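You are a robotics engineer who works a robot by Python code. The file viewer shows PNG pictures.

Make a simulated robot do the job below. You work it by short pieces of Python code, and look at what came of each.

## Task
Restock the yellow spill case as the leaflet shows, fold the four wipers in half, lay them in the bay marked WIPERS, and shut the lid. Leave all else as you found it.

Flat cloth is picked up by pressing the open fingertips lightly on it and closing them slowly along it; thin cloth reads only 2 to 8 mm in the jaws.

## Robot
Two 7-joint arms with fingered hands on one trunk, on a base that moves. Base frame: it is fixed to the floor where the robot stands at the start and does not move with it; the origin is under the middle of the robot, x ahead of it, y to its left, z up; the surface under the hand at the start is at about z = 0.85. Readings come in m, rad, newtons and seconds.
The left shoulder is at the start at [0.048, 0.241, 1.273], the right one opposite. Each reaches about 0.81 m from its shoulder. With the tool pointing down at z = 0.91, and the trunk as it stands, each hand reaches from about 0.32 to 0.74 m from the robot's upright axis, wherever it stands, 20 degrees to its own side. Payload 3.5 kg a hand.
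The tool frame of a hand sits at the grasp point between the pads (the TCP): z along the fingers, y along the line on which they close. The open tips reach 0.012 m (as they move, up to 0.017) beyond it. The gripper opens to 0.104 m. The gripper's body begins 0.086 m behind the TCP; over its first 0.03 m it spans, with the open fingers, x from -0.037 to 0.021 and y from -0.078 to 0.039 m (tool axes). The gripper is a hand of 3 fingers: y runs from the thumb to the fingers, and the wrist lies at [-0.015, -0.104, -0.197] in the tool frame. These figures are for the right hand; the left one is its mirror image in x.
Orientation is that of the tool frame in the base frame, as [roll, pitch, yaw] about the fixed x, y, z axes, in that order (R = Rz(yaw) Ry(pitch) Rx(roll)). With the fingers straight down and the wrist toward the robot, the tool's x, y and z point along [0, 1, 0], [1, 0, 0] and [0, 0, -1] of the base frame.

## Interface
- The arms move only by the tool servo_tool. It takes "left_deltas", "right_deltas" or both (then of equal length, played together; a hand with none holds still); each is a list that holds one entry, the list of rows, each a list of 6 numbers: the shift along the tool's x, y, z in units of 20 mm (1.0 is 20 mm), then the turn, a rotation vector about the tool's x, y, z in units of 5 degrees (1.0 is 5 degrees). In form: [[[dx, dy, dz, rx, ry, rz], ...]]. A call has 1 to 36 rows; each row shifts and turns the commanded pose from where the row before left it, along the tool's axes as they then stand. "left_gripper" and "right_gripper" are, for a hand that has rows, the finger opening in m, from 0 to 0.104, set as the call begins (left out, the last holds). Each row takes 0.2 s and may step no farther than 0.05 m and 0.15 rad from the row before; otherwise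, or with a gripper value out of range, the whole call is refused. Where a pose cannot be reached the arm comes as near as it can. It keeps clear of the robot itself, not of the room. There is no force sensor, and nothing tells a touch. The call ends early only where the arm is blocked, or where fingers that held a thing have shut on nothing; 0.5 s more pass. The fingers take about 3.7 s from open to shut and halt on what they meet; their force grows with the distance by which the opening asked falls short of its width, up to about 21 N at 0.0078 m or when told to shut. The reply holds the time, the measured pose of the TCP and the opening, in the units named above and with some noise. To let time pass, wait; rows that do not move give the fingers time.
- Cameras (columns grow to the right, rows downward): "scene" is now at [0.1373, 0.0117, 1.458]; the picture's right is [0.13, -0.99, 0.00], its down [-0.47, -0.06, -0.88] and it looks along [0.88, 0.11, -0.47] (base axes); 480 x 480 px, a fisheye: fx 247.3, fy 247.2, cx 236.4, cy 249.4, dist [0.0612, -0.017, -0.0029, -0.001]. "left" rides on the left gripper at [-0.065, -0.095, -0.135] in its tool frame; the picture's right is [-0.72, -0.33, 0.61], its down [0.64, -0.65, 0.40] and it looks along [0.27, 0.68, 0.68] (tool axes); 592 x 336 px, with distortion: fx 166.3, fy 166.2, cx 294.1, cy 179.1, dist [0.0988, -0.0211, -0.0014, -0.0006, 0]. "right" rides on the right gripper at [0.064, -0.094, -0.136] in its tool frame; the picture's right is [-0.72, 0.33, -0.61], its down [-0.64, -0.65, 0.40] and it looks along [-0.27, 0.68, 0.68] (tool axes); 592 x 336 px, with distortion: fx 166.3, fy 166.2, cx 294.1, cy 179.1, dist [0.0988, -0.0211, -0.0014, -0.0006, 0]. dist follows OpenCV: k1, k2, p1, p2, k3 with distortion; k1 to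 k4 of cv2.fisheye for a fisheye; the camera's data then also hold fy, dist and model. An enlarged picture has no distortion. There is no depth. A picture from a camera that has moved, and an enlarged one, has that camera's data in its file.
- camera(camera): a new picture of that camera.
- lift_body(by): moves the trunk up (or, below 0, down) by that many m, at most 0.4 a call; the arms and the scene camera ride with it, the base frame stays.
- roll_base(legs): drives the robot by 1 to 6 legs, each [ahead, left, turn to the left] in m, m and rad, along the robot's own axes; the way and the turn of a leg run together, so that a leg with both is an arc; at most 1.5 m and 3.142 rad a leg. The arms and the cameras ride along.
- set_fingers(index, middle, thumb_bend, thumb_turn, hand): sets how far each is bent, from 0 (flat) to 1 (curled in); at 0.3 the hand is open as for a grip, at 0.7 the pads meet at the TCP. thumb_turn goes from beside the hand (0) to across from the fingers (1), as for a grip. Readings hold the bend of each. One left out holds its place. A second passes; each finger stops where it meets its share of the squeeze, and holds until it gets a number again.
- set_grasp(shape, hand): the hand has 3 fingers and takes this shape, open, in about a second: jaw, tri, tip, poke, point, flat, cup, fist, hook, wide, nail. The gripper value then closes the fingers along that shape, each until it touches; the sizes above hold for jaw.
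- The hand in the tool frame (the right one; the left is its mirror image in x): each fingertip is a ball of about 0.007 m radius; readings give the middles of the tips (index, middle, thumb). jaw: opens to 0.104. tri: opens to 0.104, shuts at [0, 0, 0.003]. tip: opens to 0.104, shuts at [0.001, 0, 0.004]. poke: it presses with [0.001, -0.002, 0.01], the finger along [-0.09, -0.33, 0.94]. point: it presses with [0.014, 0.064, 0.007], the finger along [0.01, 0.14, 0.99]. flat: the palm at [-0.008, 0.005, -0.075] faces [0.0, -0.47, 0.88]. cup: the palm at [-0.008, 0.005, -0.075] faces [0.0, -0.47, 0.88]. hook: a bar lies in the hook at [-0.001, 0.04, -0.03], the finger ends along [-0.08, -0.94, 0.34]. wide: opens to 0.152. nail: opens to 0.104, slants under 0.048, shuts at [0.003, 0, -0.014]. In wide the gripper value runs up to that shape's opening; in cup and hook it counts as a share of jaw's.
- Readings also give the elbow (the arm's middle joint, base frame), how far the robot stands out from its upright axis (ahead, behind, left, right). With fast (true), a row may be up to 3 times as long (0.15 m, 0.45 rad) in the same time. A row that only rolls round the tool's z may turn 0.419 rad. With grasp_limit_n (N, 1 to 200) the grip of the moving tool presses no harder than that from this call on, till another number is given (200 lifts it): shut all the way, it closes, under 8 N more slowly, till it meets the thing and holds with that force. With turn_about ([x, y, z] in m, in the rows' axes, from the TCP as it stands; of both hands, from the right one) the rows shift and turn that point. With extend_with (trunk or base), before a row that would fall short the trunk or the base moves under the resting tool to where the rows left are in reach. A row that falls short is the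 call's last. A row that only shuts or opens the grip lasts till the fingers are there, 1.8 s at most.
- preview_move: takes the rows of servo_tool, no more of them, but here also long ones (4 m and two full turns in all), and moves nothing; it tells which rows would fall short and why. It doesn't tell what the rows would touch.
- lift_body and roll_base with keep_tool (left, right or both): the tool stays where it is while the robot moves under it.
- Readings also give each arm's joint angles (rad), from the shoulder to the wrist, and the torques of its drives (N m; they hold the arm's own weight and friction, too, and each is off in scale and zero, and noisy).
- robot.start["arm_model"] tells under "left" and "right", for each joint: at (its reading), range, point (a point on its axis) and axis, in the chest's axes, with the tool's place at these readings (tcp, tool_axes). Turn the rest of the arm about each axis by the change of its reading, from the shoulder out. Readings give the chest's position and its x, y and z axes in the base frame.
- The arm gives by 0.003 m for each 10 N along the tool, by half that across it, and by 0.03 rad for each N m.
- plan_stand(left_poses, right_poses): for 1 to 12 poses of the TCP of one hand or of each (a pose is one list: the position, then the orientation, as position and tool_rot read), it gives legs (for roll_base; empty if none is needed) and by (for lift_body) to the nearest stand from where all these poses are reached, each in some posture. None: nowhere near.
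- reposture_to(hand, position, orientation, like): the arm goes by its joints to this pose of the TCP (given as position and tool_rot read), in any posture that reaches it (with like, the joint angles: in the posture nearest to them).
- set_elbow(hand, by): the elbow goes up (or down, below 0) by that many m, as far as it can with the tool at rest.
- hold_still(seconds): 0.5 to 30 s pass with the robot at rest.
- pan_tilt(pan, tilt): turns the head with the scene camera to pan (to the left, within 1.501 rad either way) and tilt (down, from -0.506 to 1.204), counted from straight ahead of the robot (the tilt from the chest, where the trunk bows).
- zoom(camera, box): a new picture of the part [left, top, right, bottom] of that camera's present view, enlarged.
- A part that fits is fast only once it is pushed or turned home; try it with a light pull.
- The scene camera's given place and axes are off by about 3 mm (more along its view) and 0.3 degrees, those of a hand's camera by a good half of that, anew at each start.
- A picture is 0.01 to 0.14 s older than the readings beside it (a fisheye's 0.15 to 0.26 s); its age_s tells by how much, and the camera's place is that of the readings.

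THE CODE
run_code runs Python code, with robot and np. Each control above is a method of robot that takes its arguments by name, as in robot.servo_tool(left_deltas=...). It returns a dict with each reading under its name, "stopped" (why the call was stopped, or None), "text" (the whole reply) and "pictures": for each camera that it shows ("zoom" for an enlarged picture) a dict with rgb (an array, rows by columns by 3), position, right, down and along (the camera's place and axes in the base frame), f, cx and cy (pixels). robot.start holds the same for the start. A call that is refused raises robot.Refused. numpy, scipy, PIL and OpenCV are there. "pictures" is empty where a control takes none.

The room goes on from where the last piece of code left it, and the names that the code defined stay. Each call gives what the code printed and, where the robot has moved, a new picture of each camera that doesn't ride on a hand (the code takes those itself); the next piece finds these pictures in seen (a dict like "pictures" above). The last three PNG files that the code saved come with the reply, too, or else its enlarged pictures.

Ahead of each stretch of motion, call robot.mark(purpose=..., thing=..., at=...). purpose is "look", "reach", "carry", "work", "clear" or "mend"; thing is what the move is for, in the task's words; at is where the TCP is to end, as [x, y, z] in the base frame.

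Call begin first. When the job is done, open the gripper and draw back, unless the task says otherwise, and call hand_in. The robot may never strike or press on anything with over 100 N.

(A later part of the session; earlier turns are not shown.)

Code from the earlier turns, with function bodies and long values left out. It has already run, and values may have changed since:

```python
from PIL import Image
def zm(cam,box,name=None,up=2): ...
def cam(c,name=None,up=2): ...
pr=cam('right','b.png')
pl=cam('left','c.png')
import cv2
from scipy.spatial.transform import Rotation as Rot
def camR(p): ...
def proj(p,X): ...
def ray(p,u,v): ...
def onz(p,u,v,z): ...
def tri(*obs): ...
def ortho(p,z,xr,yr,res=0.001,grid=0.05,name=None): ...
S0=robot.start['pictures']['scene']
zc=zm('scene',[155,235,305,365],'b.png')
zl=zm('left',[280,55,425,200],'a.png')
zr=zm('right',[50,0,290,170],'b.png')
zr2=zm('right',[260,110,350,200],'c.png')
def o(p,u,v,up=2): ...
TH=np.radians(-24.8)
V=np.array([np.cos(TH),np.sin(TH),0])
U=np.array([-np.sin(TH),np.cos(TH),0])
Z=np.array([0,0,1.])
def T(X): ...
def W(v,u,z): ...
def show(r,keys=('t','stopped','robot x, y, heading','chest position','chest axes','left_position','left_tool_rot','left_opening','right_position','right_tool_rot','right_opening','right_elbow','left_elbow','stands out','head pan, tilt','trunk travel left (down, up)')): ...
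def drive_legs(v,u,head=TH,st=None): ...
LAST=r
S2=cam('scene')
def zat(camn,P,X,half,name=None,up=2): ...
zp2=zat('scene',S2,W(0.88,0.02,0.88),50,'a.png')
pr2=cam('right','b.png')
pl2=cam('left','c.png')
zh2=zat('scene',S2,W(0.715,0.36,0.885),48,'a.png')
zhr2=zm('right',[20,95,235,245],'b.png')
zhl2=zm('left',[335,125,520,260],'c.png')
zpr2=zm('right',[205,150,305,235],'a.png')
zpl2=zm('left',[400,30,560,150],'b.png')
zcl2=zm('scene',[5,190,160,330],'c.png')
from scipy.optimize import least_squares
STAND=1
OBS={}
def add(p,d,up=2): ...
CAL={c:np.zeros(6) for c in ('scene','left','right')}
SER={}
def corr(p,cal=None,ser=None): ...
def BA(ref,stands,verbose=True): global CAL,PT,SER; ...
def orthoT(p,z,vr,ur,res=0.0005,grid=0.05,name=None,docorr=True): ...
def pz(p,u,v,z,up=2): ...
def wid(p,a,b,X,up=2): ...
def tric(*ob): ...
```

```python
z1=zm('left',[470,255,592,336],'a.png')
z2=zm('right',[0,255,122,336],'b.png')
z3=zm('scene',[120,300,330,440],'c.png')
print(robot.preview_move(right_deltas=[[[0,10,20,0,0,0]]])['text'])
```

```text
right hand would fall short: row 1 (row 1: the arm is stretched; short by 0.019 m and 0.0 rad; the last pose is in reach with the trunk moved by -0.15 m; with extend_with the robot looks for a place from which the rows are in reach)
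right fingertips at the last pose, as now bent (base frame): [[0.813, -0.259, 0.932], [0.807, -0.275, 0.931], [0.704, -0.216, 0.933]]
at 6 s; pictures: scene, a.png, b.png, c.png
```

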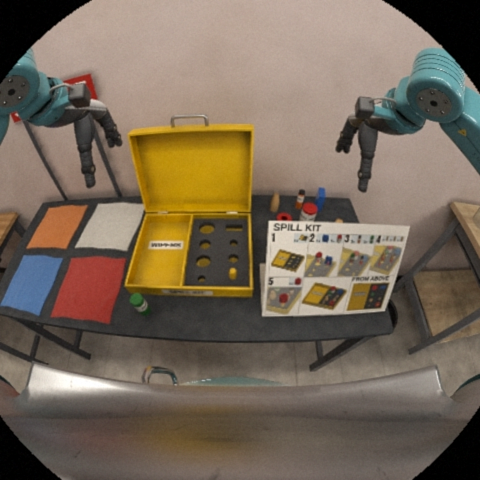

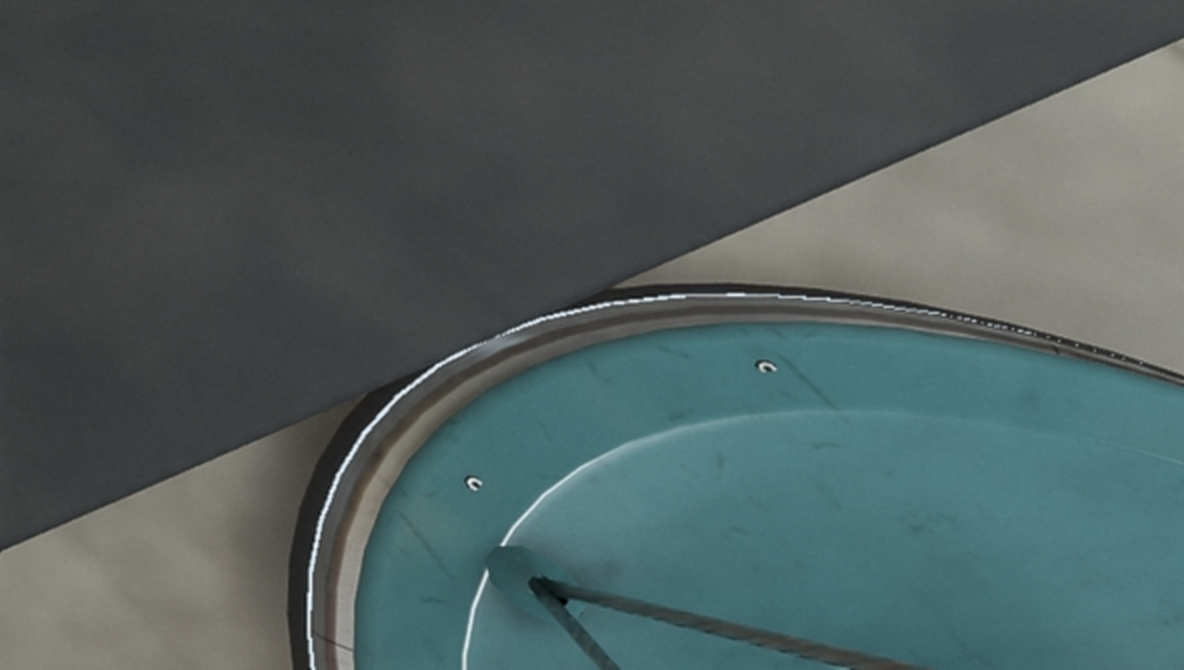

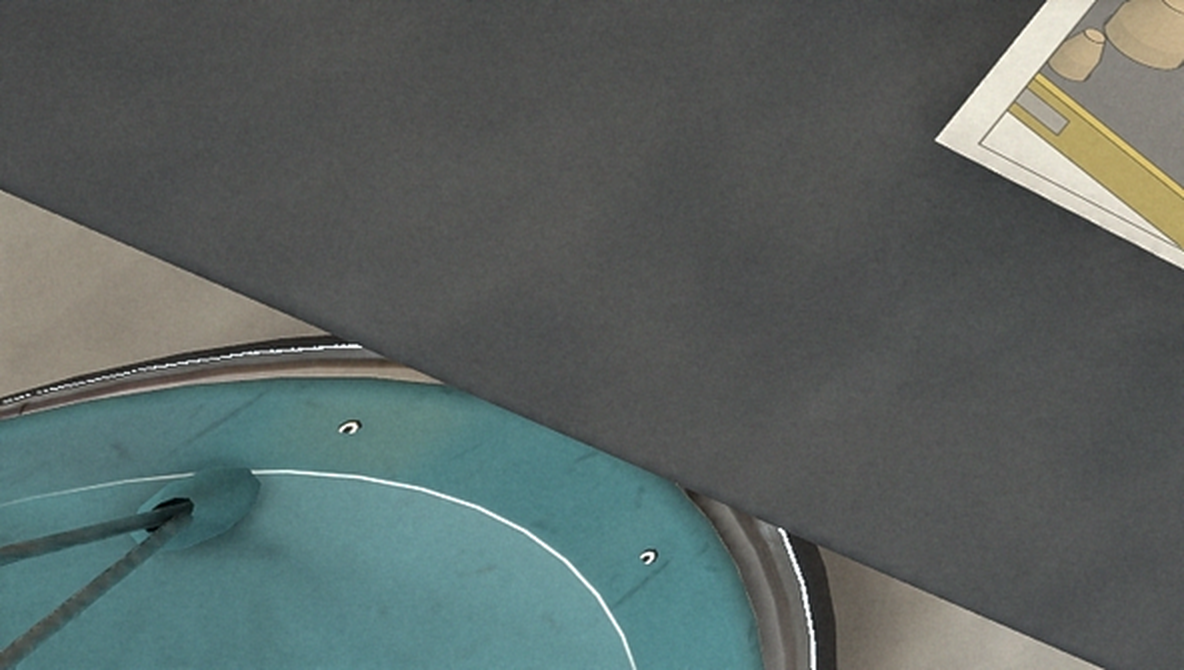

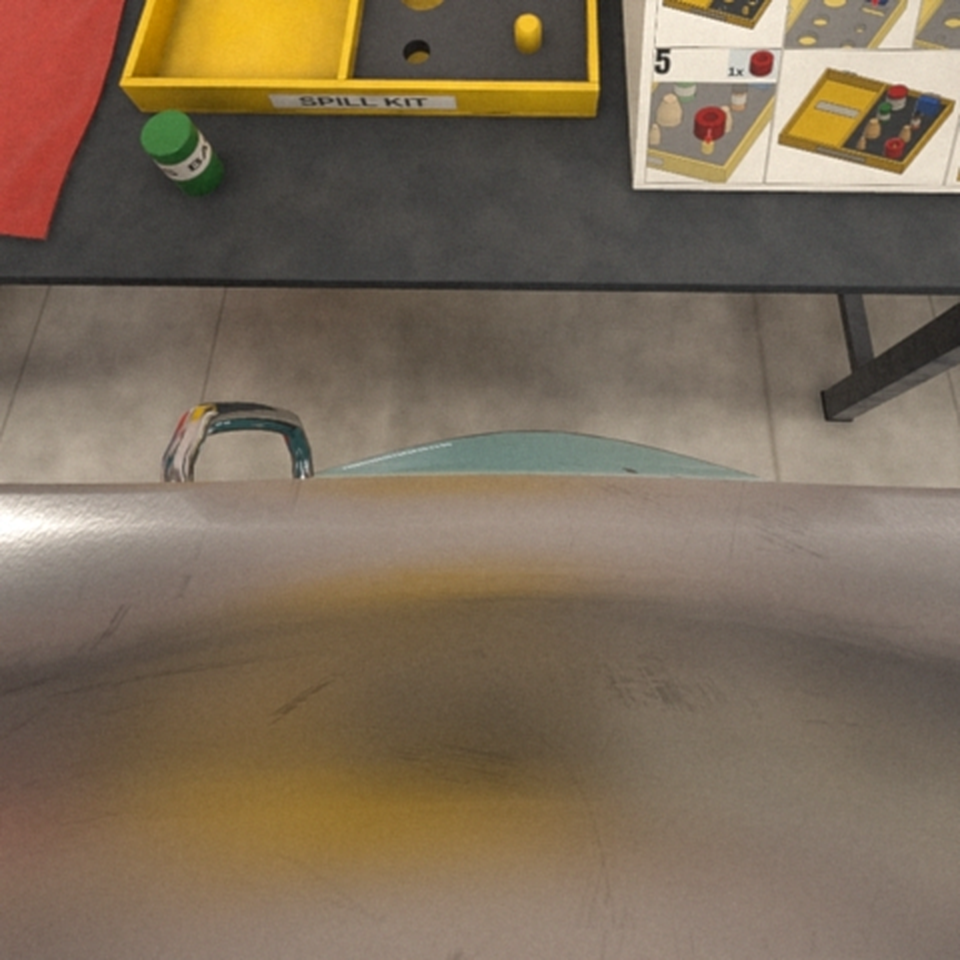

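```python
AM=robot.start['arm_model']
def rv(a,t):
    K=np.array([[0,-a[2],a[1]],[a[2],0,-a[0]],[-a[1],a[0],0]]); return np.eye(3)+np.sin(t)*K+(1-np.cos(t))*K@K
MM={h:dict(at=np.array(AM[h]['at']),pt=np.array(AM[h]['point']),ax=np.array([np.array(a)/np.linalg.norm(a) for a in AM[h]['axis']]),rng=np.array(AM[h]['range']),tcp=np.array(AM[h]['tcp']),R=np.array(AM[h]['tool_axes']).T) for h in AM}
def fk(h,q):
    m=MM[h]; R=np.eye(3); t=np.zeros(3); P=[];A=[]
    for i in range(7):
        P.append(R@m['pt'][i]+t); A.append(R@m['ax'][i])
        Ri=rv(m['ax'][i],q[i]-m['at'][i]); t=t+R@(m['pt'][i]-Ri@m['pt'][i]); R=R@Ri
    return R@m['tcp']+t,R@m['R'],np.array(P),np.array(A)
def ik(h,p,Rt,q0,it=60,null=None):
    m=MM[h]; q=np.array(q0,float)
    for k in range(it):
        x,R,P,A=fk(h,q); e=np.concatenate([p-x,0.3*Rot.from_matrix(Rt@R.T).as_rotvec()])
        J=np.concatenate([np.cross(A,x-P).T,0.3*A.T]); 
        Jp=J.T@np.linalg.inv(J@J.T+2e-5*np.eye(6)); dq=Jp@e
        if null is not None and k<it-10: dq+= (np.eye(7)-Jp@J)@(null-q)*0.2
        n=np.abs(dq).max(); 
        if n>0.2: dq*=0.2/n
        q=np.clip(q+dq,m['rng'][:,0]+.02,m['rng'][:,1]-.02)
        if n<1e-5: break
    x,R,P,A=fk(h,q); return q,np.linalg.norm(p-x)+0.3*Rot.from_matrix(Rt@R.T).magnitude()
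def Rz(a): return rv(np.array([0,0,1.]),a)
R0=np.array([[0,1,0],[1,0,0],[0,0,-1.]])
def RT(yaw,pitch=0,roll=0): # table frame; pitch>0: fingers point forward
    return Rz(np.radians(yaw))@rv(np.array([0,1.,0]),-np.radians(pitch))@rv(np.array([1.,0,0]),np.radians(roll))@R0
def chestT(v,u,hd,z):
    pit=np.interp(z,[1.1,1.274,1.424,1.47],[0.15,0.0793,0.0183,0]); Rc=Rz(np.radians(hd))@rv(np.array([0,1.,0]),pit)
    return np.array([v,u,z])+Rz(np.radians(hd))@np.array([0.36*np.sin(pit),0,0]),Rc
def quadpts(a,b,c,n=0.01):
    a,b,c=map(np.array,(a,b,c)); s=np.linspace(0,1,int(np.linalg.norm(b-a)/n)+2); t=np.linspace(0,1,int(np.linalg.norm(c-a)/n)+2)
    return (a+s[:,None,None]*(b-a)+t[None,:,None]*(c-a)).reshape(-1,3)
from scipy.spatial import cKDTree
LEAF=cKDTree(quadpts((0.5,0.225,0.853),(0.5,-0.2,0.853),(0.652,0.225,1.115)))
LID=cKDTree(np.concatenate([quadpts((0.885,0.255,0.908),(0.885,0.661,0.908),(0.96,0.255,1.215)),quadpts((0.885,0.255,0.908),(0.935,0.255,0.896),(0.96,0.255,1.215)),quadpts((0.885,0.661,0.908),(0.935,0.661,0.896),(0.96,0.661,1.215))]))
def body(h,q,ch):
    c,Rc=ch; x,R,P,A=fk(h,q); P=P@Rc.T+c; x=Rc@x+c; R=Rc@R; s=1 if h=='right' else -1
    B=[]
    for a,b,r in [(P[1],P[3],.06),(P[3],P[4],.06),(P[4],P[5],.05),(P[5],P[6],.055),(P[6],x+R@[0,-0.02,-0.1],.04)]:
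        for t in np.linspace(0,1,7): B.append([*(a+t*(b-a)),r])
    B.append([*(x+R@[0.064*s,-0.1,-0.145]),.03])
    return np.array(B),P
def clear(h,q,ch):
    B,P=body(h,q,ch); return (LEAF.query(B[:,:3])[0]-B[:,3]).min(),(LID.query(B[:,:3])[0]-B[:,3]).min(),P[3]
def test(h,st,poses,pr=True):
    ch=chestT(*st); out=[]
    for n,(p,yaw) in poses.items():
        Rt=RT(*yaw) if isinstance(yaw,tuple) else RT(yaw)
        q,e=ik(h,ch[1].T@(np.array(p)-ch[0]),ch[1].T@Rt,MM[h]['at'],it=80,null=MM[h]['at'])
        a,b,el=clear(h,q,ch); out.append((e,a,b))
        if pr: print('%-8s err %.3f leaf %.3f lid %.3f'%(n,e,a,b),'elb',el.round(2),'q',q.round(2))
    return out
poses=dict(box=((0.985,-0.041,0.915),-11.5),jar=((0.883,0.032,0.92),-40),putty=((0.979,0.046,0.92),-30),med=((0.96,0.1525,0.90),-20),big=((0.8185,-0.069,0.90),-70),small=((0.748,0.159,0.895),-90),tape=((0.865,0.127,0.885),-40),green=((0.506,0.594,0.92),-30),
 slot=((0.827,0.316,0.925),-90),hjar=((0.826,0.416,0.93),-40),hgreen=((0.749,0.416,0.93),-45),hmed=((0.69,0.316,0.905),-60),hsmall=((0.611,0.416,0.9),-45),peg=((0.622,0.316,0.915),-60))
for st in [(0.25,0.13,-35,1.33),(0.27,0.12,-45,1.33)]:
    print(st); test('left',st,poses)
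z=zm('scene',[370,280,470,380],'a.png')
print('chest front ray',[T(onz(corr(dict(z3,cam='scene',stand=1)),270,215,zz)) for zz in (1.4,1.2,0.85,0.3)])
```

```text
(0.25, 0.13, -35, 1.33)
box      err 0.029 leaf 0.027 lid 0.193 elb [0.64 0.13 1.21] q [ 1.23  0.05 -1.53  0.05  1.08 -0.63  0.71]
jar      err 0.000 leaf 0.070 lid 0.118 elb [0.7  0.35 1.21] q [ 1.1   0.79 -1.45  1.37  0.78 -0.73  0.8 ]
putty    err 0.000 leaf 0.063 lid 0.079 elb [0.7  0.29 1.21] q [ 1.15  0.6  -1.39  0.82  1.03 -0.65  0.51]
med      err 0.000 leaf 0.109 lid 0.013 elb [0.69 0.38 1.22] q [ 1.04  0.91 -1.42  1.19  0.79 -0.66  0.92]
big      err 0.000 leaf 0.027 lid 0.145 elb [0.69 0.27 1.19] q [ 1.09  0.54 -1.42  1.16  1.16 -0.62  0.05]
small    err 0.000 leaf 0.044 lid 0.099 elb [0.65 0.48 1.24] q [ 0.78  1.22 -1.34  1.74  1.64 -0.5  -0.72]
tape     err 0.000 leaf 0.076 lid 0.063 elb [0.68 0.42 1.22] q [ 0.96  1.02 -1.47  1.53  0.68 -0.57  0.87]
green    err 0.206 leaf 0.265 lid 0.291 elb [0.33 0.59 1.31] q [ 1.61  2.55 -2.35  1.84  2.31 -0.6  -1.66]
slot     err 0.000 leaf 0.186 lid 0.027 elb [0.63 0.52 1.28] q [ 0.7   1.43 -1.23  1.38  2.37 -0.78 -1.56]
hjar     err 0.000 leaf 0.187 lid 0.061 elb [0.53 0.58 1.27] q [ 2.05  1.91 -2.52  1.66  1.68 -0.43 -0.46]
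hgreen   err 0.000 leaf 0.186 lid 0.135 elb [0.55 0.58 1.36] q [ 0.9   1.85 -1.84  1.89  0.68  0.08  0.67]
hmed     err 0.000 leaf 0.094 lid 0.182 elb [0.56 0.57 1.31] q [ 1.46  1.76 -2.36  2.09  0.39 -0.15  0.71]
hsmall   err 0.004 leaf 0.165 lid 0.260 elb [0.42 0.61 1.32] q [ 1.53  2.24 -2.55  2.14  0.51 -0.06  0.39]
peg      err 0.009 leaf 0.069 lid 0.248 elb [0.5  0.6  1.31] q [ 1.59  1.97 -2.55  2.29  0.28 -0.26  0.62]
(0.27, 0.12, -45, 1.33)
box      err 0.000 leaf 0.067 lid 0.113 elb [0.74 0.21 1.21] q [ 1.15  0.66 -1.44  0.97  0.7  -0.9   1.24]
jar      err 0.000 leaf 0.094 lid 0.104 elb [0.74 0.35 1.24] q [ 1.01  1.12 -1.47  1.67  0.62 -0.73  1.08]
putty    err 0.000 leaf 0.107 lid 0.061 elb [0.75 0.32 1.23] q [ 1.06  1.01 -1.42  1.28  0.84 -0.66  0.89]
med      err 0.000 leaf 0.136 lid 0.013 elb [0.73 0.39 1.25] q [ 0.94  1.26 -1.49  1.5   0.63 -0.62  1.27]
big      err 0.000 leaf 0.068 lid 0.109 elb [0.75 0.28 1.21] q [ 1.06  0.88 -1.52  1.51  0.92 -0.56  0.46]
small    err 0.000 leaf 0.043 lid 0.099 elb [0.7  0.45 1.29] q [ 0.9   1.5  -1.71  1.93  1.68 -0.2  -0.68]
tape     err 0.000 leaf 0.085 lid 0.063 elb [0.72 0.41 1.26] q [ 0.85  1.32 -1.53  1.77  0.38 -0.53  1.29]
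green    err 0.352 leaf 0.224 lid 0.247 elb [0.43 0.56 1.33] q [ 1.53  2.55 -2.44  1.77  2.54 -0.68 -2.  ]
slot     err 0.000 leaf 0.184 lid 0.027 elb [0.58 0.5  1.18] q [ 2.53  2.24 -2.51  1.55  1.69 -1.22 -1.35]
hjar     err 0.000 leaf 0.187 lid 0.061 elb [0.61 0.52 1.37] q [ 1.04  1.95 -2.07  1.73  0.71  0.21  0.77]
hgreen   err 0.000 leaf 0.186 lid 0.135 elb [0.56 0.55 1.37] q [ 1.18  2.13 -2.25  1.92  0.65  0.19  0.58]
hmed     err 0.000 leaf 0.094 lid 0.182 elb [0.55 0.55 1.33] q [ 1.5   2.12 -2.49  2.14  0.52 -0.07  0.41]
hsmall   err 0.063 leaf 0.168 lid 0.239 elb [0.44 0.56 1.35] q [ 1.43  2.5  -2.55  2.09  0.47  0.13  0.33]
peg      err 0.040 leaf 0.070 lid 0.236 elb [0.49 0.56 1.33] q [ 1.5   2.34 -2.55  2.31  0.39 -0.13  0.33]
chest front ray [array([0.2468, 0.3025, 1.4   ]), array([0.272 , 0.3025, 1.2   ]), array([0.3161, 0.3024, 0.85  ]), array([0.3854, 0.3023, 0.3   ])]
at 6 s; pictures: a.png
```

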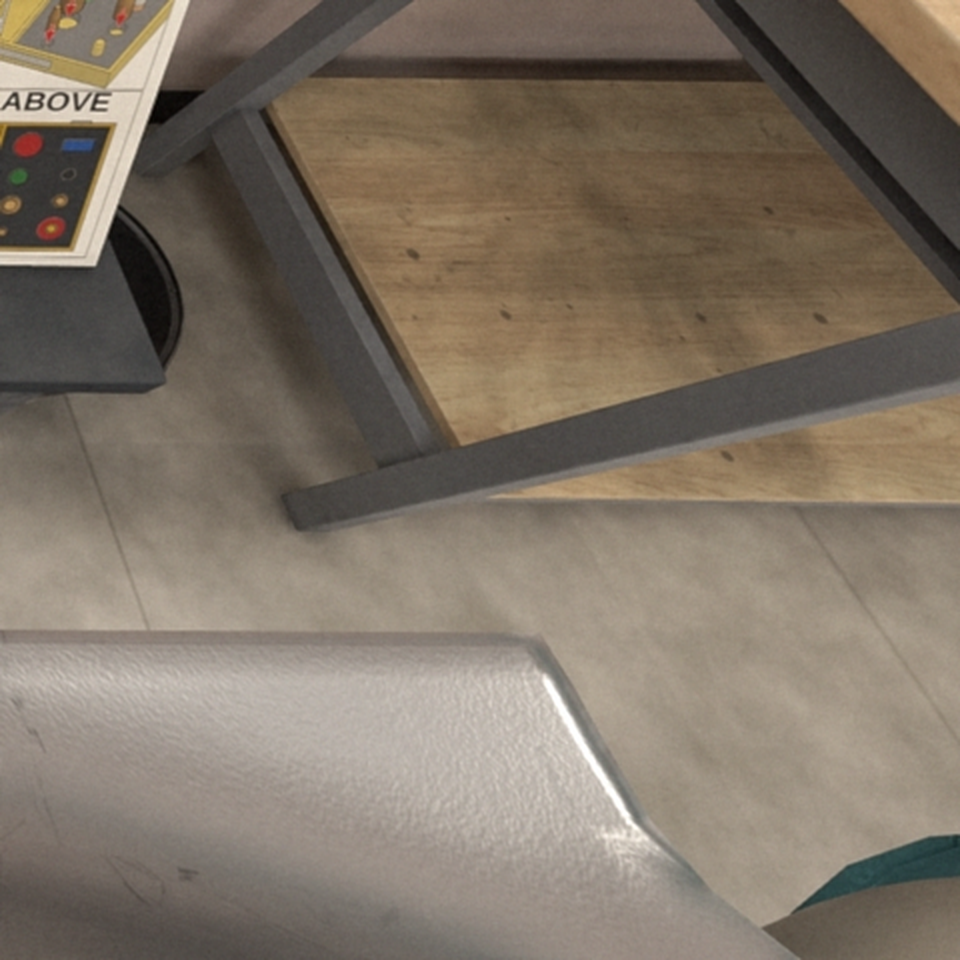

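```python
RW=Rz(TH)  # table -> base
def pose(h,r=None):
    r=r or LAST
    return T(r[h+'_position']),RW.T@Rot.from_euler('xyz',r[h+'_tool_rot']).as_matrix()
def yawof(R): return np.degrees(np.arctan2(R[1,1],R[0,1]))
def chest_now(r=None):
    r=r or LAST
    return T(r['chest position']),RW.T@np.array(r['chest axes']).T
def dense(p0,Ra,wps,blend=0.04):
    # wps: (p,R,speed m/row[,blend])
    P=[np.array(p0,float)]+[np.array(w[0],float) for w in wps]; Rs=[Ra]+[w[1] for w in wps]; sp=[w[2] for w in wps]
    def at(i,t):
        return P[i]+t*(P[i+1]-P[i]), Rot.from_rotvec(t*Rot.from_matrix(Rs[i+1]@Rs[i].T).as_rotvec()).as_matrix()@Rs[i]
    n=len(wps); L=[max(np.linalg.norm(P[i+1]-P[i]),0.1*Rot.from_matrix(Rs[i+1]@Rs[i].T).magnitude(),1e-6) for i in range(n)]
    bl=[0]+[min(wps[i][3] if len(wps[i])>3 else blend,0.5*L[i],0.5*L[i+1]) for i in range(n-1)]+[0]
    out=[]
    for i in range(n):
        t0=bl[i]/L[i]; t1=1-bl[i+1]/L[i]
        for t in np.linspace(t0,t1,40): out.append((*at(i,t),sp[i]))
        if bl[i+1]>0:
            a,A=at(i,t1); c,C=at(i+1,bl[i+1]/L[i+1]); b,B=P[i+1],Rs[i+1]
            ra=Rot.from_matrix(A@B.T).as_rotvec(); rc=Rot.from_matrix(C@B.T).as_rotvec()
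            for t in np.linspace(0,1,20)[1:-1]:
                out.append(((1-t)**2*a+2*t*(1-t)*b+t*t*c,Rot.from_rotvec((1-t)**2*ra+t*t*rc).as_matrix()@B,(1-t)*sp[i]+t*sp[i+1]))
    return out
def timed(D,wmax=0.135,acc=0.45):
    ds=np.array([max(np.linalg.norm(D[i+1][0]-D[i][0])/D[i][2],Rot.from_matrix(D[i+1][1]@D[i][1].T).magnitude()/wmax) for i in range(len(D)-1)])+1e-9
    s=np.concatenate([[0],np.cumsum(ds)]); sm=(s[1:]+s[:-1])/2
    k=np.minimum(1,np.sqrt(2*acc*np.minimum(sm,s[-1]-sm)+0.05))
    return np.concatenate([[0],np.cumsum(ds/k)])
def sample(D,t,n):
    out=[]
    for x in np.linspace(0,t[-1],n+1)[1:]:
        i=min(np.searchsorted(t,x,side='right')-1,len(D)-2); a=np.clip((x-t[i])/(t[i+1]-t[i]),0,1)
        out.append((D[i][0]+a*(D[i+1][0]-D[i][0]),Rot.from_rotvec(a*Rot.from_matrix(D[i+1][1]@D[i][1].T).as_rotvec()).as_matrix()@D[i][1]))
    return out
def torows(p,R,seq):
    rows=[]
    for p2,R2 in seq:
        rows.append([float(x) for x in np.concatenate([R.T@(p2-p)/0.02,Rot.from_matrix(R.T@R2).as_rotvec()/np.radians(5)])]); p,R=p2,R2
    return rows
CMD={}
def start_of(h): return CMD.get(h) or pose(h)
def plan(paths):
    Ds={h:dense(*start_of(h),w) for h,w in paths.items()}; ts={h:timed(D) for h,D in Ds.items()}
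    n=max(1,int(np.ceil(max(t[-1] for t in ts.values()))))
    return {h:sample(Ds[h],ts[h],n) for h in paths}
def check(h,seq,q=None,ch=None,pr=True):
    ch=ch or chest_now(); q=np.array(LAST[h+'_joint angles']) if q is None else q; o_=[]
    for p,R in seq:
        q,e=ik(h,ch[1].T@(p-ch[0]),ch[1].T@R,q,it=25); a,b,el=clear(h,q,ch); o_.append((e,a,b))
    o_=np.array(o_)
    if pr: print(h,'rows',len(seq),'ikerr %.3f leaf %.3f lid %.3f'%(o_[:,0].max(),o_[:,1].min(),o_[:,2].min()),'elbow',el.round(2),'q',q.round(2))
    return q
def brief(r,hs=('left',)):
    s='t %.1f stopped=%s'%(r['t'],r['stopped'])
    for h in hs:
        p,R=pose(h,r); s+=' | %s %s yaw %.1f zax %s open %.4f elbow %s'%(h,p,yawof(R),R[:,2].round(3),r[h+'_opening'],T(r[h+'_elbow']).round(2))
    print(s)
def go(paths,grip=None,dry=False,hold=0,**kw):
    global LAST
    seqs=plan(paths)
    if dry:
        for h in seqs: check(h,seqs[h])
        rows={h+'_deltas':[torows(*start_of(h),seqs[h])[:36]] for h in seqs}
        print(robot.preview_move(**rows)['text']); return seqs
    rows={h:torows(*start_of(h),seqs[h])+[[0.]*6]*hold for h in seqs}; n=len(next(iter(rows.values())))
    for i in range(0,n,36):
        a={h+'_deltas':[rows[h][i:i+36]] for h in rows}
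        if i==0 and grip: a.update({h+'_gripper':float(g) for h,g in grip.items()})
        r=robot.servo_tool(**a,**kw); LAST=r
        if r['stopped']:
            print('STOPPED',r['text'][:600]); 
            for h in seqs: CMD.pop(h,None)
            brief(r,tuple(seqs)); raise RuntimeError('stopped')
    for h in seqs: CMD[h]=seqs[h][-1]
    brief(r,tuple(seqs)); return r
def mark(purpose,thing,p): robot.mark(purpose=purpose,thing=thing,at=[float(x) for x in W(*p)])
far=dict(box=((0.985,-0.041,0.915),-11.5),putty=((0.979,0.046,0.92),-40),big=((0.8185,-0.069,0.90),-70),slot=((0.827,0.316,0.925),-90),hbig=((0.679,0.416,0.91),-35),hsmall=((0.611,0.416,0.9),-20),peg=((0.622,0.316,0.915),-40),green=((0.506,0.594,0.92),20))
for st in [(0.30,0.12,-20,1.33),(0.28,0.12,-30,1.33),(0.32,0.15,-10,1.33)]:
    print(st); test('left',st,far)
print('wall',pz(dict(z,cam='scene',stand=1),170,122,0), pz(dict(z,cam='scene',stand=1),500,60,0.08))
```

```text
(0.3, 0.12, -20, 1.33)
box      err 0.051 leaf 0.022 lid 0.189 elb [0.63 0.15 1.21] q [ 1.21 -0.23 -1.62  0.05  1.   -0.65  0.78]
putty    err 0.000 leaf 0.050 lid 0.068 elb [0.69 0.28 1.2 ] q [ 1.18  0.23 -1.32  0.6   1.19 -0.64  0.03]
big      err 0.000 leaf 0.014 lid 0.151 elb [0.68 0.27 1.18] q [ 1.11  0.2  -1.47  1.03  1.14 -0.66 -0.02]
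slot     err 0.000 leaf 0.186 lid 0.027 elb [0.61 0.54 1.21] q [ 0.66  1.11 -0.91  1.42  1.87 -1.   -1.28]
hbig     err 0.000 leaf 0.172 lid 0.200 elb [0.46 0.63 1.3 ] q [ 1.65  1.83 -2.52  2.15  0.25 -0.29  0.91]
hsmall   err 0.000 leaf 0.158 lid 0.266 elb [0.5  0.62 1.33] q [ 0.96  1.71 -2.23  2.32 -0.62 -0.71  1.98]
peg      err 0.000 leaf 0.064 lid 0.256 elb [0.54 0.61 1.29] q [ 0.84  1.53 -1.92  2.41 -0.28 -0.69  1.48]
green    err 0.118 leaf 0.265 lid 0.328 elb [0.26 0.59 1.32] q [ 1.57  2.55 -2.49  2.19  0.11 -0.3   1.11]
(0.28, 0.12, -30, 1.33)
box      err 0.014 leaf 0.034 lid 0.192 elb [0.65 0.13 1.22] q [ 1.24 -0.05 -1.52  0.05  1.02 -0.64  0.73]
putty    err 0.000 leaf 0.074 lid 0.060 elb [0.71 0.3  1.21] q [ 1.14  0.55 -1.36  0.87  1.14 -0.63  0.23]
big      err 0.000 leaf 0.036 lid 0.135 elb [0.7  0.28 1.19] q [ 1.1   0.47 -1.48  1.21  1.09 -0.63  0.14]
slot     err 0.000 leaf 0.186 lid 0.027 elb [0.63 0.53 1.27] q [ 0.67  1.38 -1.15  1.46  2.22 -0.79 -1.46]
hbig     err 0.000 leaf 0.172 lid 0.200 elb [0.45 0.61 1.3 ] q [ 1.64  2.12 -2.49  2.13  0.5  -0.23  0.59]
hsmall   err 0.078 leaf 0.168 lid 0.246 elb [0.32 0.58 1.27] q [ 1.79  2.55 -2.55  2.3   0.3  -0.42  0.59]
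peg      err 0.000 leaf 0.064 lid 0.256 elb [0.57 0.58 1.32] q [ 0.94  1.68 -2.16  2.41 -0.53 -0.69  1.76]
green    err 0.259 leaf 0.232 lid 0.287 elb [0.32 0.59 1.32] q [ 1.55  2.55 -2.51  2.16  0.18 -0.2   0.99]
(0.32, 0.15, -10, 1.33)
box      err 0.136 leaf 0.010 lid 0.139 elb [0.61 0.2  1.21] q [ 1.18 -0.38 -1.7   0.05  0.91 -0.68  0.87]
putty    err 0.039 leaf 0.029 lid 0.080 elb [0.65 0.26 1.21] q [ 1.19 -0.16 -1.36  0.25  1.27 -0.6  -0.15]
big      err 0.000 leaf -0.008 lid 0.185 elb [0.63 0.24 1.19] q [ 1.09 -0.23 -1.37  0.55  1.24 -0.68 -0.37]
slot     err 0.000 leaf 0.186 lid 0.027 elb [0.6  0.55 1.18] q [ 0.83  0.82 -1.    1.35  1.68 -1.09 -1.17]
hbig     err 0.000 leaf 0.172 lid 0.200 elb [0.49 0.67 1.29] q [ 0.91  1.49 -1.75  2.19  0.16 -0.44  1.1 ]
hsmall   err 0.000 leaf 0.158 lid 0.266 elb [0.48 0.67 1.29] q [ 0.8   1.49 -1.92  2.37 -0.34 -0.8   1.68]
peg      err 0.000 leaf 0.064 lid 0.256 elb [0.52 0.64 1.24] q [ 0.79  1.27 -1.73  2.4  -0.01 -0.82  1.19]
green    err 0.027 leaf 0.287 lid 0.363 elb [0.2 0.6 1.3] q [ 1.67  2.55 -2.55  2.32  0.07 -0.48  1.09]
wall [ 1.0632 -1.006  -0.    ] [ 1.138 -1.52   0.08 ]
at 6 s; pictures: none, as the robot has not moved
```

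```python
A_=dict(jar=((0.883,0.032,0.92),-55),hjar=((0.826,0.416,0.93),-55),box=((0.985,-0.041,0.915),-11.5),slot=((0.827,0.316,0.925),-90),putty=((0.979,0.046,0.92),-45),hputty=((0.757,0.316,0.93),-60))
for st in [(0.235,0.12,-42,1.33),(0.24,0.10,-38,1.33),(0.24,0.12,-45,1.36)]:
    print(st); test('left',st,A_)
B_=dict(med=((0.96,0.1525,0.90),-20),big=((0.8185,-0.069,0.90),-70),small=((0.748,0.159,0.895),-80),tape=((0.865,0.127,0.885),-40),hmed=((0.69,0.316,0.905),-45),hbig=((0.679,0.416,0.91),-45),hsmall=((0.611,0.416,0.9),-45),peg=((0.622,0.316,0.915),-45))
for st in [(0.24,0.12,-33,1.35)]:
    print(st); test('left',st,B_)
test('left',(0.24,0.12,0,1.35),dict(green=((0.506,0.594,0.92),0),hgreen=((0.749,0.416,0.93),-50)))
```

```text
(0.235, 0.12, -42, 1.33)
jar      err 0.000 leaf 0.087 lid 0.098 elb [0.7  0.34 1.23] q [ 1.06  1.01 -1.45  1.38  1.12 -0.54  0.32]
hjar     err 0.000 leaf 0.218 lid 0.058 elb [0.5  0.52 1.18] q [ 2.45  2.29 -2.35  1.46  1.61 -1.02 -1.01]
box      err 0.000 leaf 0.043 lid 0.169 elb [0.68 0.16 1.21] q [ 1.21  0.39 -1.44  0.44  0.9  -0.72  0.9 ]
slot     err 0.000 leaf 0.186 lid 0.027 elb [0.64 0.48 1.31] q [ 1.07  1.57 -1.79  1.36  2.71 -0.75 -1.82]
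putty    err 0.000 leaf 0.065 lid 0.057 elb [0.7  0.29 1.21] q [ 1.04  0.8  -1.2   0.85  1.35 -0.61 -0.06]
hputty   err 0.000 leaf 0.117 lid 0.123 elb [0.61 0.51 1.36] q [ 0.68  1.81 -1.64  1.91  0.55  0.1   0.75]
(0.24, 0.1, -38, 1.33)
jar      err 0.000 leaf 0.079 lid 0.100 elb [0.69 0.34 1.23] q [ 1.06  0.96 -1.43  1.37  1.15 -0.56  0.25]
hjar     err 0.000 leaf 0.218 lid 0.058 elb [0.5  0.51 1.18] q [ 2.54  2.24 -2.43  1.41  1.62 -1.04 -1.04]
box      err 0.000 leaf 0.040 lid 0.176 elb [0.68 0.15 1.21] q [ 1.22  0.32 -1.44  0.4   0.91 -0.7   0.85]
slot     err 0.000 leaf 0.186 lid 0.027 elb [0.63 0.48 1.3 ] q [ 0.86  1.51 -1.52  1.31  2.61 -0.81 -1.78]
putty    err 0.000 leaf 0.055 lid 0.060 elb [0.7  0.28 1.21] q [ 1.05  0.73 -1.18  0.81  1.36 -0.63 -0.13]
hputty   err 0.000 leaf 0.117 lid 0.123 elb [0.51 0.55 1.26] q [ 2.03  2.04 -2.49  1.88  1.64 -0.54 -0.69]
(0.24, 0.12, -45, 1.36)
jar      err 0.000 leaf 0.099 lid 0.099 elb [0.71 0.33 1.26] q [ 1.01  1.04 -1.5   1.36  1.07 -0.44  0.41]
hjar     err 0.000 leaf 0.218 lid 0.057 elb [0.51 0.5  1.19] q [ 2.48  2.4  -2.32  1.4   1.56 -1.05 -1.09]
box      err 0.000 leaf 0.058 lid 0.173 elb [0.68 0.15 1.23] q [ 1.14  0.41 -1.44  0.41  0.9  -0.66  0.94]
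slot     err 0.041 leaf 0.189 lid 0.028 elb [0.66 0.46 1.33] q [ 0.87  1.55 -1.76  1.3   2.84 -0.71 -2.02]
putty    err 0.000 leaf 0.078 lid 0.059 elb [0.71 0.28 1.23] q [ 0.94  0.83 -1.18  0.83  1.38 -0.54 -0.08]
hputty   err 0.000 leaf 0.117 lid 0.123 elb [0.61 0.51 1.37] q [ 1.12  1.81 -2.12  1.85  0.7   0.11  0.53]
(0.24, 0.12, -33, 1.35)
med      err 0.000 leaf 0.091 lid 0.013 elb [0.67 0.36 1.22] q [ 1.03  0.79 -1.42  0.99  0.88 -0.58  0.78]
big      err 0.000 leaf 0.014 lid 0.168 elb [0.66 0.26 1.2 ] q [ 1.04  0.44 -1.36  0.98  1.26 -0.6  -0.16]
small    err 0.000 leaf 0.025 lid 0.111 elb [0.64 0.47 1.25] q [ 0.84  1.17 -1.46  1.68  1.49 -0.39 -0.47]
tape     err 0.000 leaf 0.068 lid 0.063 elb [0.66 0.4  1.23] q [ 0.95  0.94 -1.48  1.38  0.75 -0.5   0.76]
hmed     err 0.000 leaf 0.090 lid 0.186 elb [0.57 0.55 1.33] q [ 1.03  1.61 -2.04  2.06 -0.36 -0.35  1.71]
hbig     err 0.000 leaf 0.175 lid 0.198 elb [0.49 0.59 1.34] q [ 1.49  1.92 -2.45  1.92  0.65  0.01  0.48]
hsmall   err 0.057 leaf 0.166 lid 0.242 elb [0.42 0.6  1.33] q [ 1.61  2.14 -2.55  2.05  0.52 -0.04  0.4 ]
peg      err 0.000 leaf 0.066 lid 0.255 elb [0.55 0.56 1.34] q [ 1.03  1.67 -2.2   2.26 -0.56 -0.52  1.8 ]
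green    err 0.019 leaf 0.328 lid 0.369 elb [0.21 0.65 1.32] q [ 1.76  1.87 -2.55  2.    0.3  -0.3   1.04]
hgreen   err 0.000 leaf 0.196 lid 0.134 elb [0.44 0.58 1.21] q [ 0.84  0.89 -1.09  1.32  1.58 -0.77 -0.73]
at 6 s; pictures: none, as the robot has not moved
```

```python
def base_now(r=None):
    r=r or LAST; c,Rc=chest_now(r); hd=np.arctan2(-Rc[0,1],Rc[1,1]); pit=np.arcsin(np.clip(-Rc[2,0],-1,1))
    return c[:2]-0.362*np.sin(pit)*np.array([np.cos(hd),np.sin(hd)]),np.degrees(hd)
def legs_to(v,u,hd):
    b,h=base_now(); h=np.radians(h); dh=np.radians(hd)-h; d=np.array([v,u])-b
    A=np.array([[np.sin(dh),-(1-np.cos(dh))],[1-np.cos(dh),np.sin(dh)]])/dh if abs(dh)>1e-4 else np.eye(2)
    a=np.linalg.solve(Rz(h)[:2,:2]@A,d); return [[float(a[0]),float(a[1]),float(dh)]]
def drive(v,u,hd,**kw):
    global LAST,STAND
    r=robot.roll_base(legs=legs_to(v,u,hd),**kw); LAST=r; CMD.clear(); STAND+=1
    print('base',base_now()); brief(r,('left','right')); return r
def lift(by,**kw):
    global LAST
    r=robot.lift_body(by=by,**kw); LAST=r; CMD.clear(); print('chest',chest_now()[0]); brief(r,('left','right')); return r
print(base_now())
mark('reach','granules jar',(0.883,0.032,0.925))
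drive(0.235,0.12,-40)
lift(-0.08)
def snap(c,name=None,up=2):
    p=cam(c,name,up); p['cam']=c; p['stand']=STAND; p['r']=LAST; return p
def zoomT(P,X,half,name=None,up=2):
    z=zat(P['cam'],corr(P),W(*X),half,name,up); z['cam']=P['cam']; z['stand']=STAND; z['r']=LAST; return z
pl3=snap('left','a.png'); pr3=snap('right','b.png')
```

```text
(array([0.1343, 0.3027]), np.float64(0.3185849160472532))
base (array([0.2325, 0.1191]), np.float64(-40.62374673102347))
t 8.7 stopped=None | left [0.7077 0.0062 1.3597] yaw -40.6 zax [-0.  0. -1.] open 0.1037 elbow [0.71 0.31 1.4 ] | right [ 0.4421 -0.3323  1.3345] yaw -40.4 zax [-0.    -0.003 -1.   ] open 0.1037 elbow [ 0.12 -0.38  1.42]
chest [0.2443 0.1093 1.3435]
t 10.2 stopped=None | left [0.7075 0.0063 1.2806] yaw -40.6 zax [-0.    -0.003 -1.   ] open 0.1037 elbow [0.72 0.28 1.29] | right [ 0.4419 -0.3318  1.256 ] yaw -40.4 zax [ 0.001 -0.004 -1.   ] open 0.1037 elbow [ 0.12 -0.39  1.34]
at 10 s; pictures: scene, a.png, b.png
```

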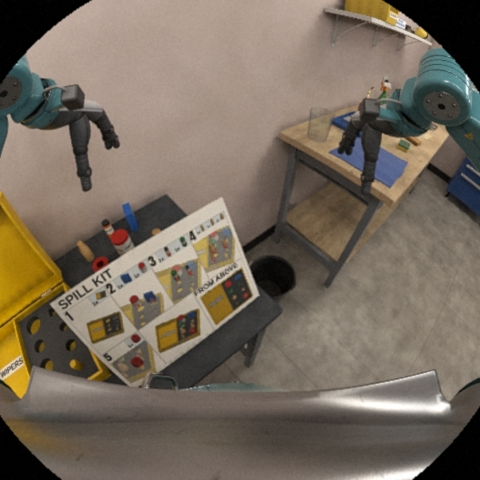

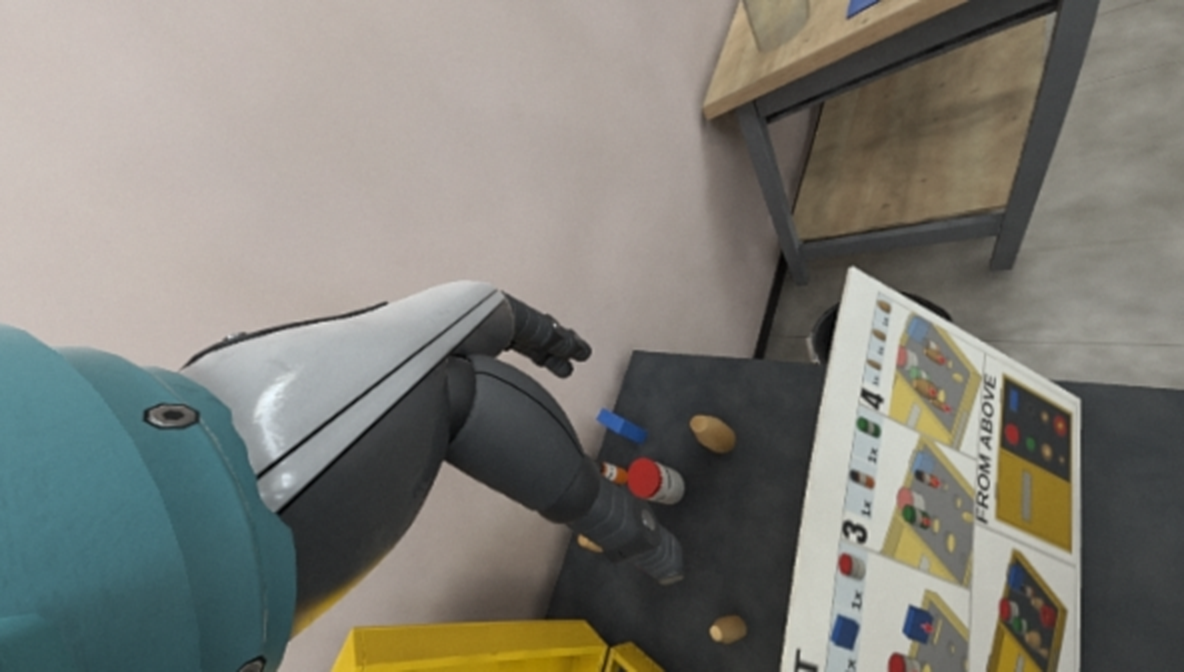

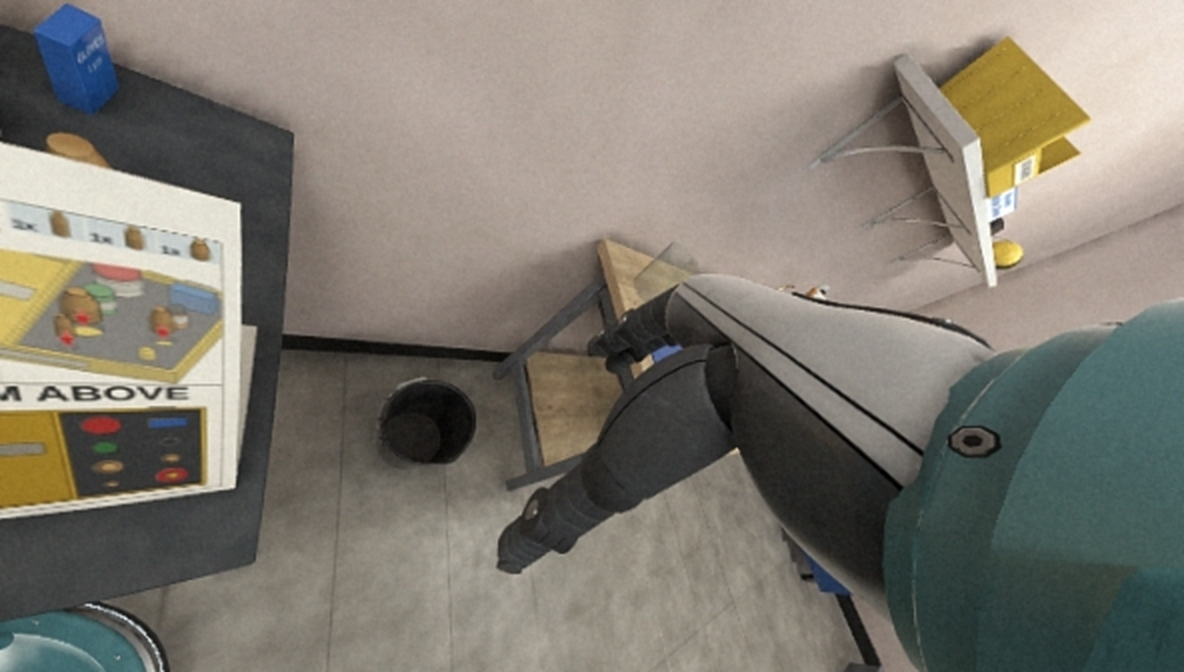

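```python
mark('look','spill case and its parts',pose('left')[0])
LAST=robot.pan_tilt(pan=0.95,tilt=0.8)
S3=snap('scene')
zh3=zoomT(S3,(0.72,0.36,0.885),58,'a.png')
zp3=zoomT(S3,(0.92,0.04,0.9),40,'b.png')
zpl3=zm('left',[280,190,400,330],'c.png'); zpl3.update(cam='left',stand=STAND)
print(STAND)
```

```text
2
at 12 s; pictures: scene, a.png, b.png, c.png
```

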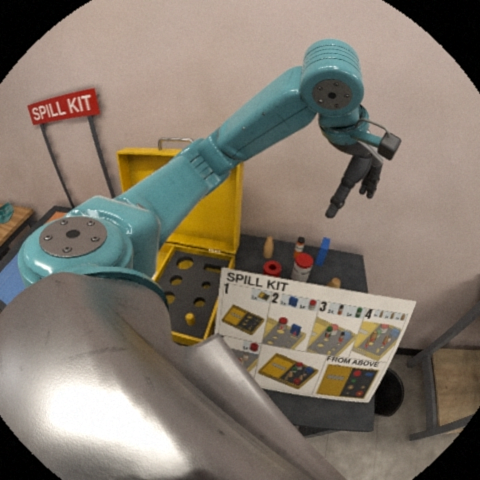

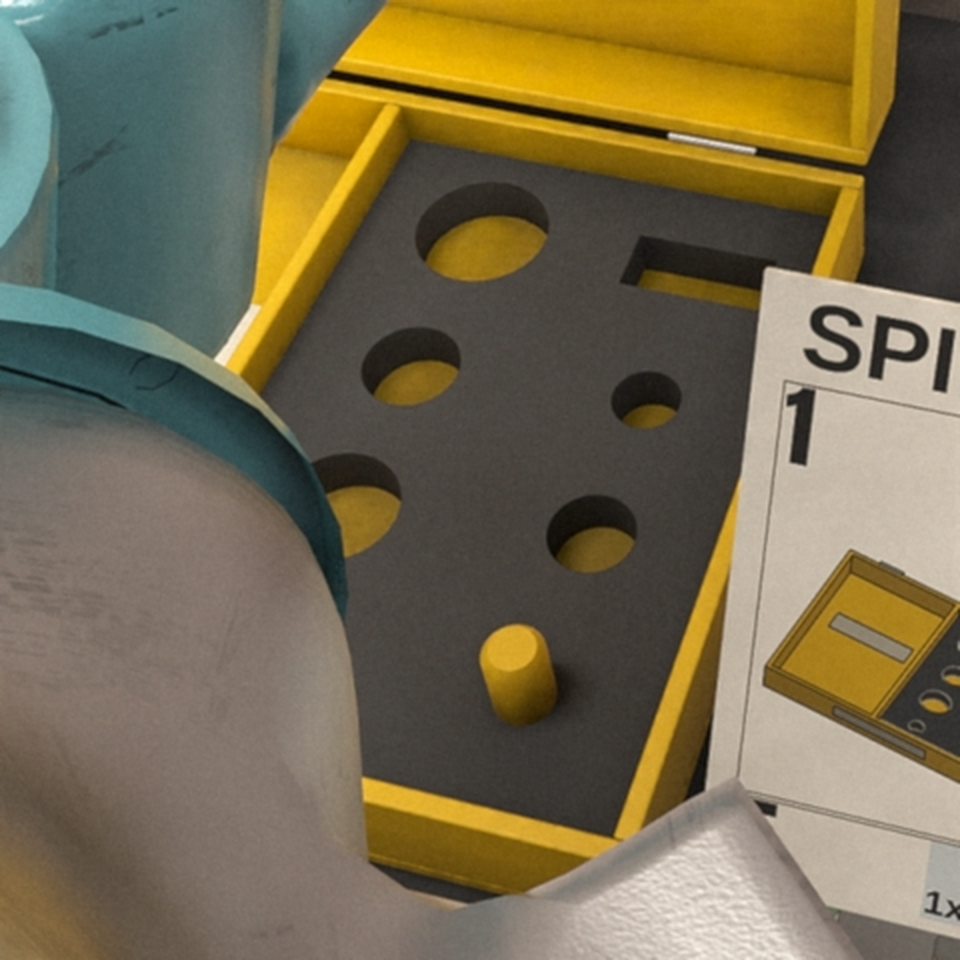

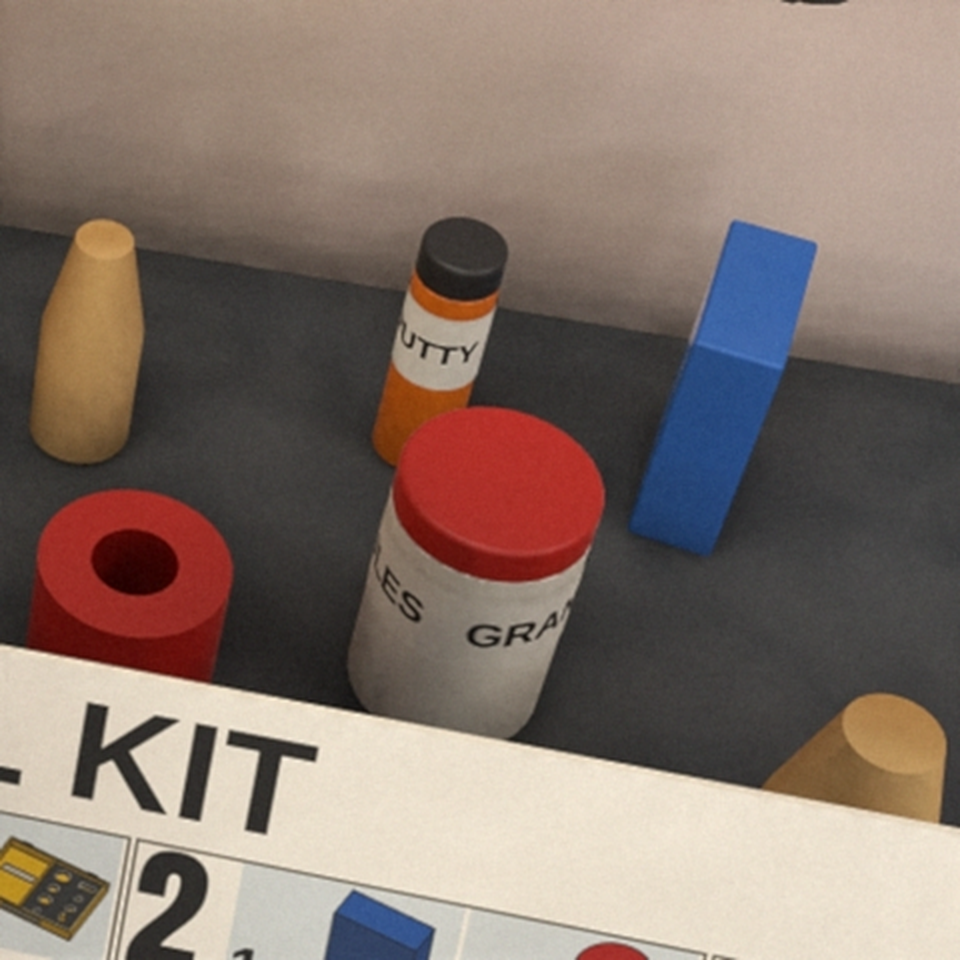

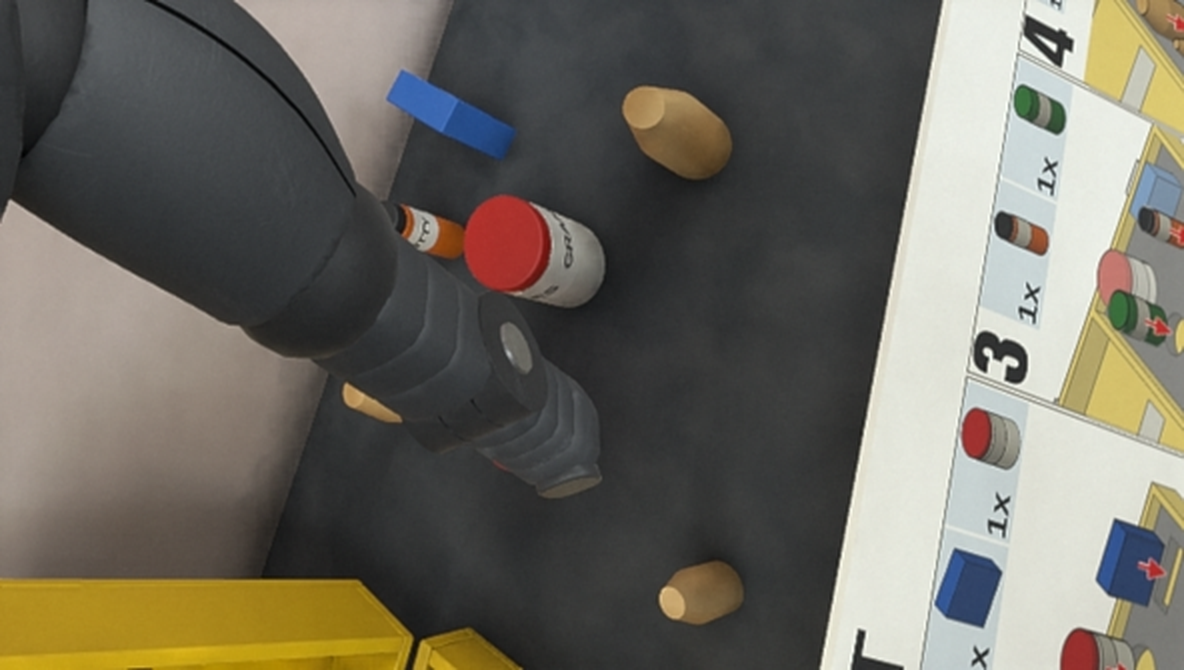

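```python
add(zh3,dict(h_jar=(482,232),h_green=(411,366),h_putty=(646,400),h_med=(592,534),sl_TL=(640,236),sl_BL=(620,284),peg=(513,648),cBR=(865,177),leafTL=(765,267)))
add(zp3,dict(med=(104,239),putty=(464,245),jar=(500,483),tape=(135,562),big=(894,733),bx1=(734,220),bx2=(818,243),bx3=(782,366),bx4=(694,343),bx4b=(630,530),bx3b=(712,555)))
add(zpl3,dict(jar=(505,243),big=(644,107),small=(672,602),bx1=(387,97),bx2=(403,69),bx3=(458,99),bx4=(442,133),bx3b=(516,130),bx4b=(503,160)))
add(zpr2,dict(bx3b=(762,376),bx4b=(737,349)))
add(zp2,dict(bx3b=(535,465)))
OBS['cFR']=[]; 
BA(2,[0,1,2])
P_={k:T(v) for k,v in PT.items()}
```

```text
{'scene': array([ 0.0014,  0.0006,  0.0008,  0.0126, -0.0009, -0.0022]), 'left': array([-0.0037, -0.0007,  0.0012, -0.0002, -0.0007, -0.0022]), 'right': array([-0.0003,  0.0025, -0.0009, -0.0005, -0.    ,  0.0034])} {0: array([0.0005, 0.0003, 0.0018]), 1: array([0.0004, 0.0007, 0.0012])} cost 40.110683385082105
h_jar [0.8253 0.417  0.8846] [0.1, 0.2, 0.1, 0.5, 0.2, 0.1]
sl_TL [0.8401 0.3484 0.8845] [0.2, 0.2, 0.1, 0.1]
sl_TR [0.8404 0.2859 0.8842] [0.3, 0.4, 0.2]
sl_BR [0.8141 0.2856 0.8806] [0.3, 0.3, 0.3]
sl_BL [0.813  0.3481 0.8825] [0.1, 0.7, 0.2, 0.3]
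h_green [0.7484 0.4168 0.8849] [0.1, 0.3, 0.2, 0.1, 0.1, 0.2, 0.3]
h_putty [0.7567 0.317  0.8833] [0.3, 0.1, 0.3, 0.2, 0.4, 0.3]
h_big [0.6786 0.4167 0.8841] [0.2, 0.4, 0.1, 0.4, 0.3, 0.2]
h_med [0.6914 0.3169 0.8831] [0.3, 0.3, 0.3, 0.1, 0.4, 0.1]
h_small [0.6111 0.4169 0.8839] [0.1, 0.5, 0.2, 0.4, 0.3, 0.2]
peg [0.6217 0.3167 0.9177] [0.2, 0.6, 0.8, 1.1, 1.0, 0.9, 0.4]
cBR [0.8807 0.2562 0.9042] [0.7, 1.3, 0.4, 0.5, 0.2]
leafTL [0.6486 0.2251 1.1144] [0.8, 0.5, 0.2, 0.3, 0.2, 0.4, 0.3]
cBL [0.8798 0.6612 0.9061] [0.1, 0.9, 0.7, 0.3]
cFL [0.5638 0.6614 0.9053] [0.2, 0.2, 0.4, 1.8]
green [0.5051 0.5937 0.9409] [0.2, 0.2, 0.1, 0.1]
med [0.9589 0.1536 0.9348] [0.4, 0.2, 0.3, 0.2]
putty [0.9782 0.0475 0.9382] [0.6, 0.4, 0.1, 0.6]
jar [0.8829 0.0324 0.9382] [0.4, 1.3, 0.6, 0.6, 0.4]
tape [0.8654 0.1274 0.8974] [0.4, 0.5, 0.3, 0.3]
big [ 0.8191 -0.0692  0.9385] [0.8, 0.6, 0.4, 0.8, 0.0]
bx1 [ 1.0181 -0.0339  0.9311] [0.7, 0.5, 0.3, 0.5, 0.6]
bx2 [ 1.0114 -0.0579  0.9328] [0.2, 0.5, 0.5, 0.5, 0.3]
bx3 [ 0.9535 -0.0461  0.9331] [0.5, 0.6, 0.2, 0.7, 0.4]
bx4 [ 0.9584 -0.0213  0.9324] [1.0, 1.1, 0.4, 0.1, 0.3]
small [0.7478 0.1596 0.9238] [0.3, 0.2, 0.6]
bx4b [ 0.9534 -0.0211  0.8548] [0.5, 0.4, 1.1]
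bx3b [ 0.9552 -0.0469  0.8481] [0.6, 0.3, 0.5, 0.6]
at 12 s; pictures: none, as the robot has not moved
```

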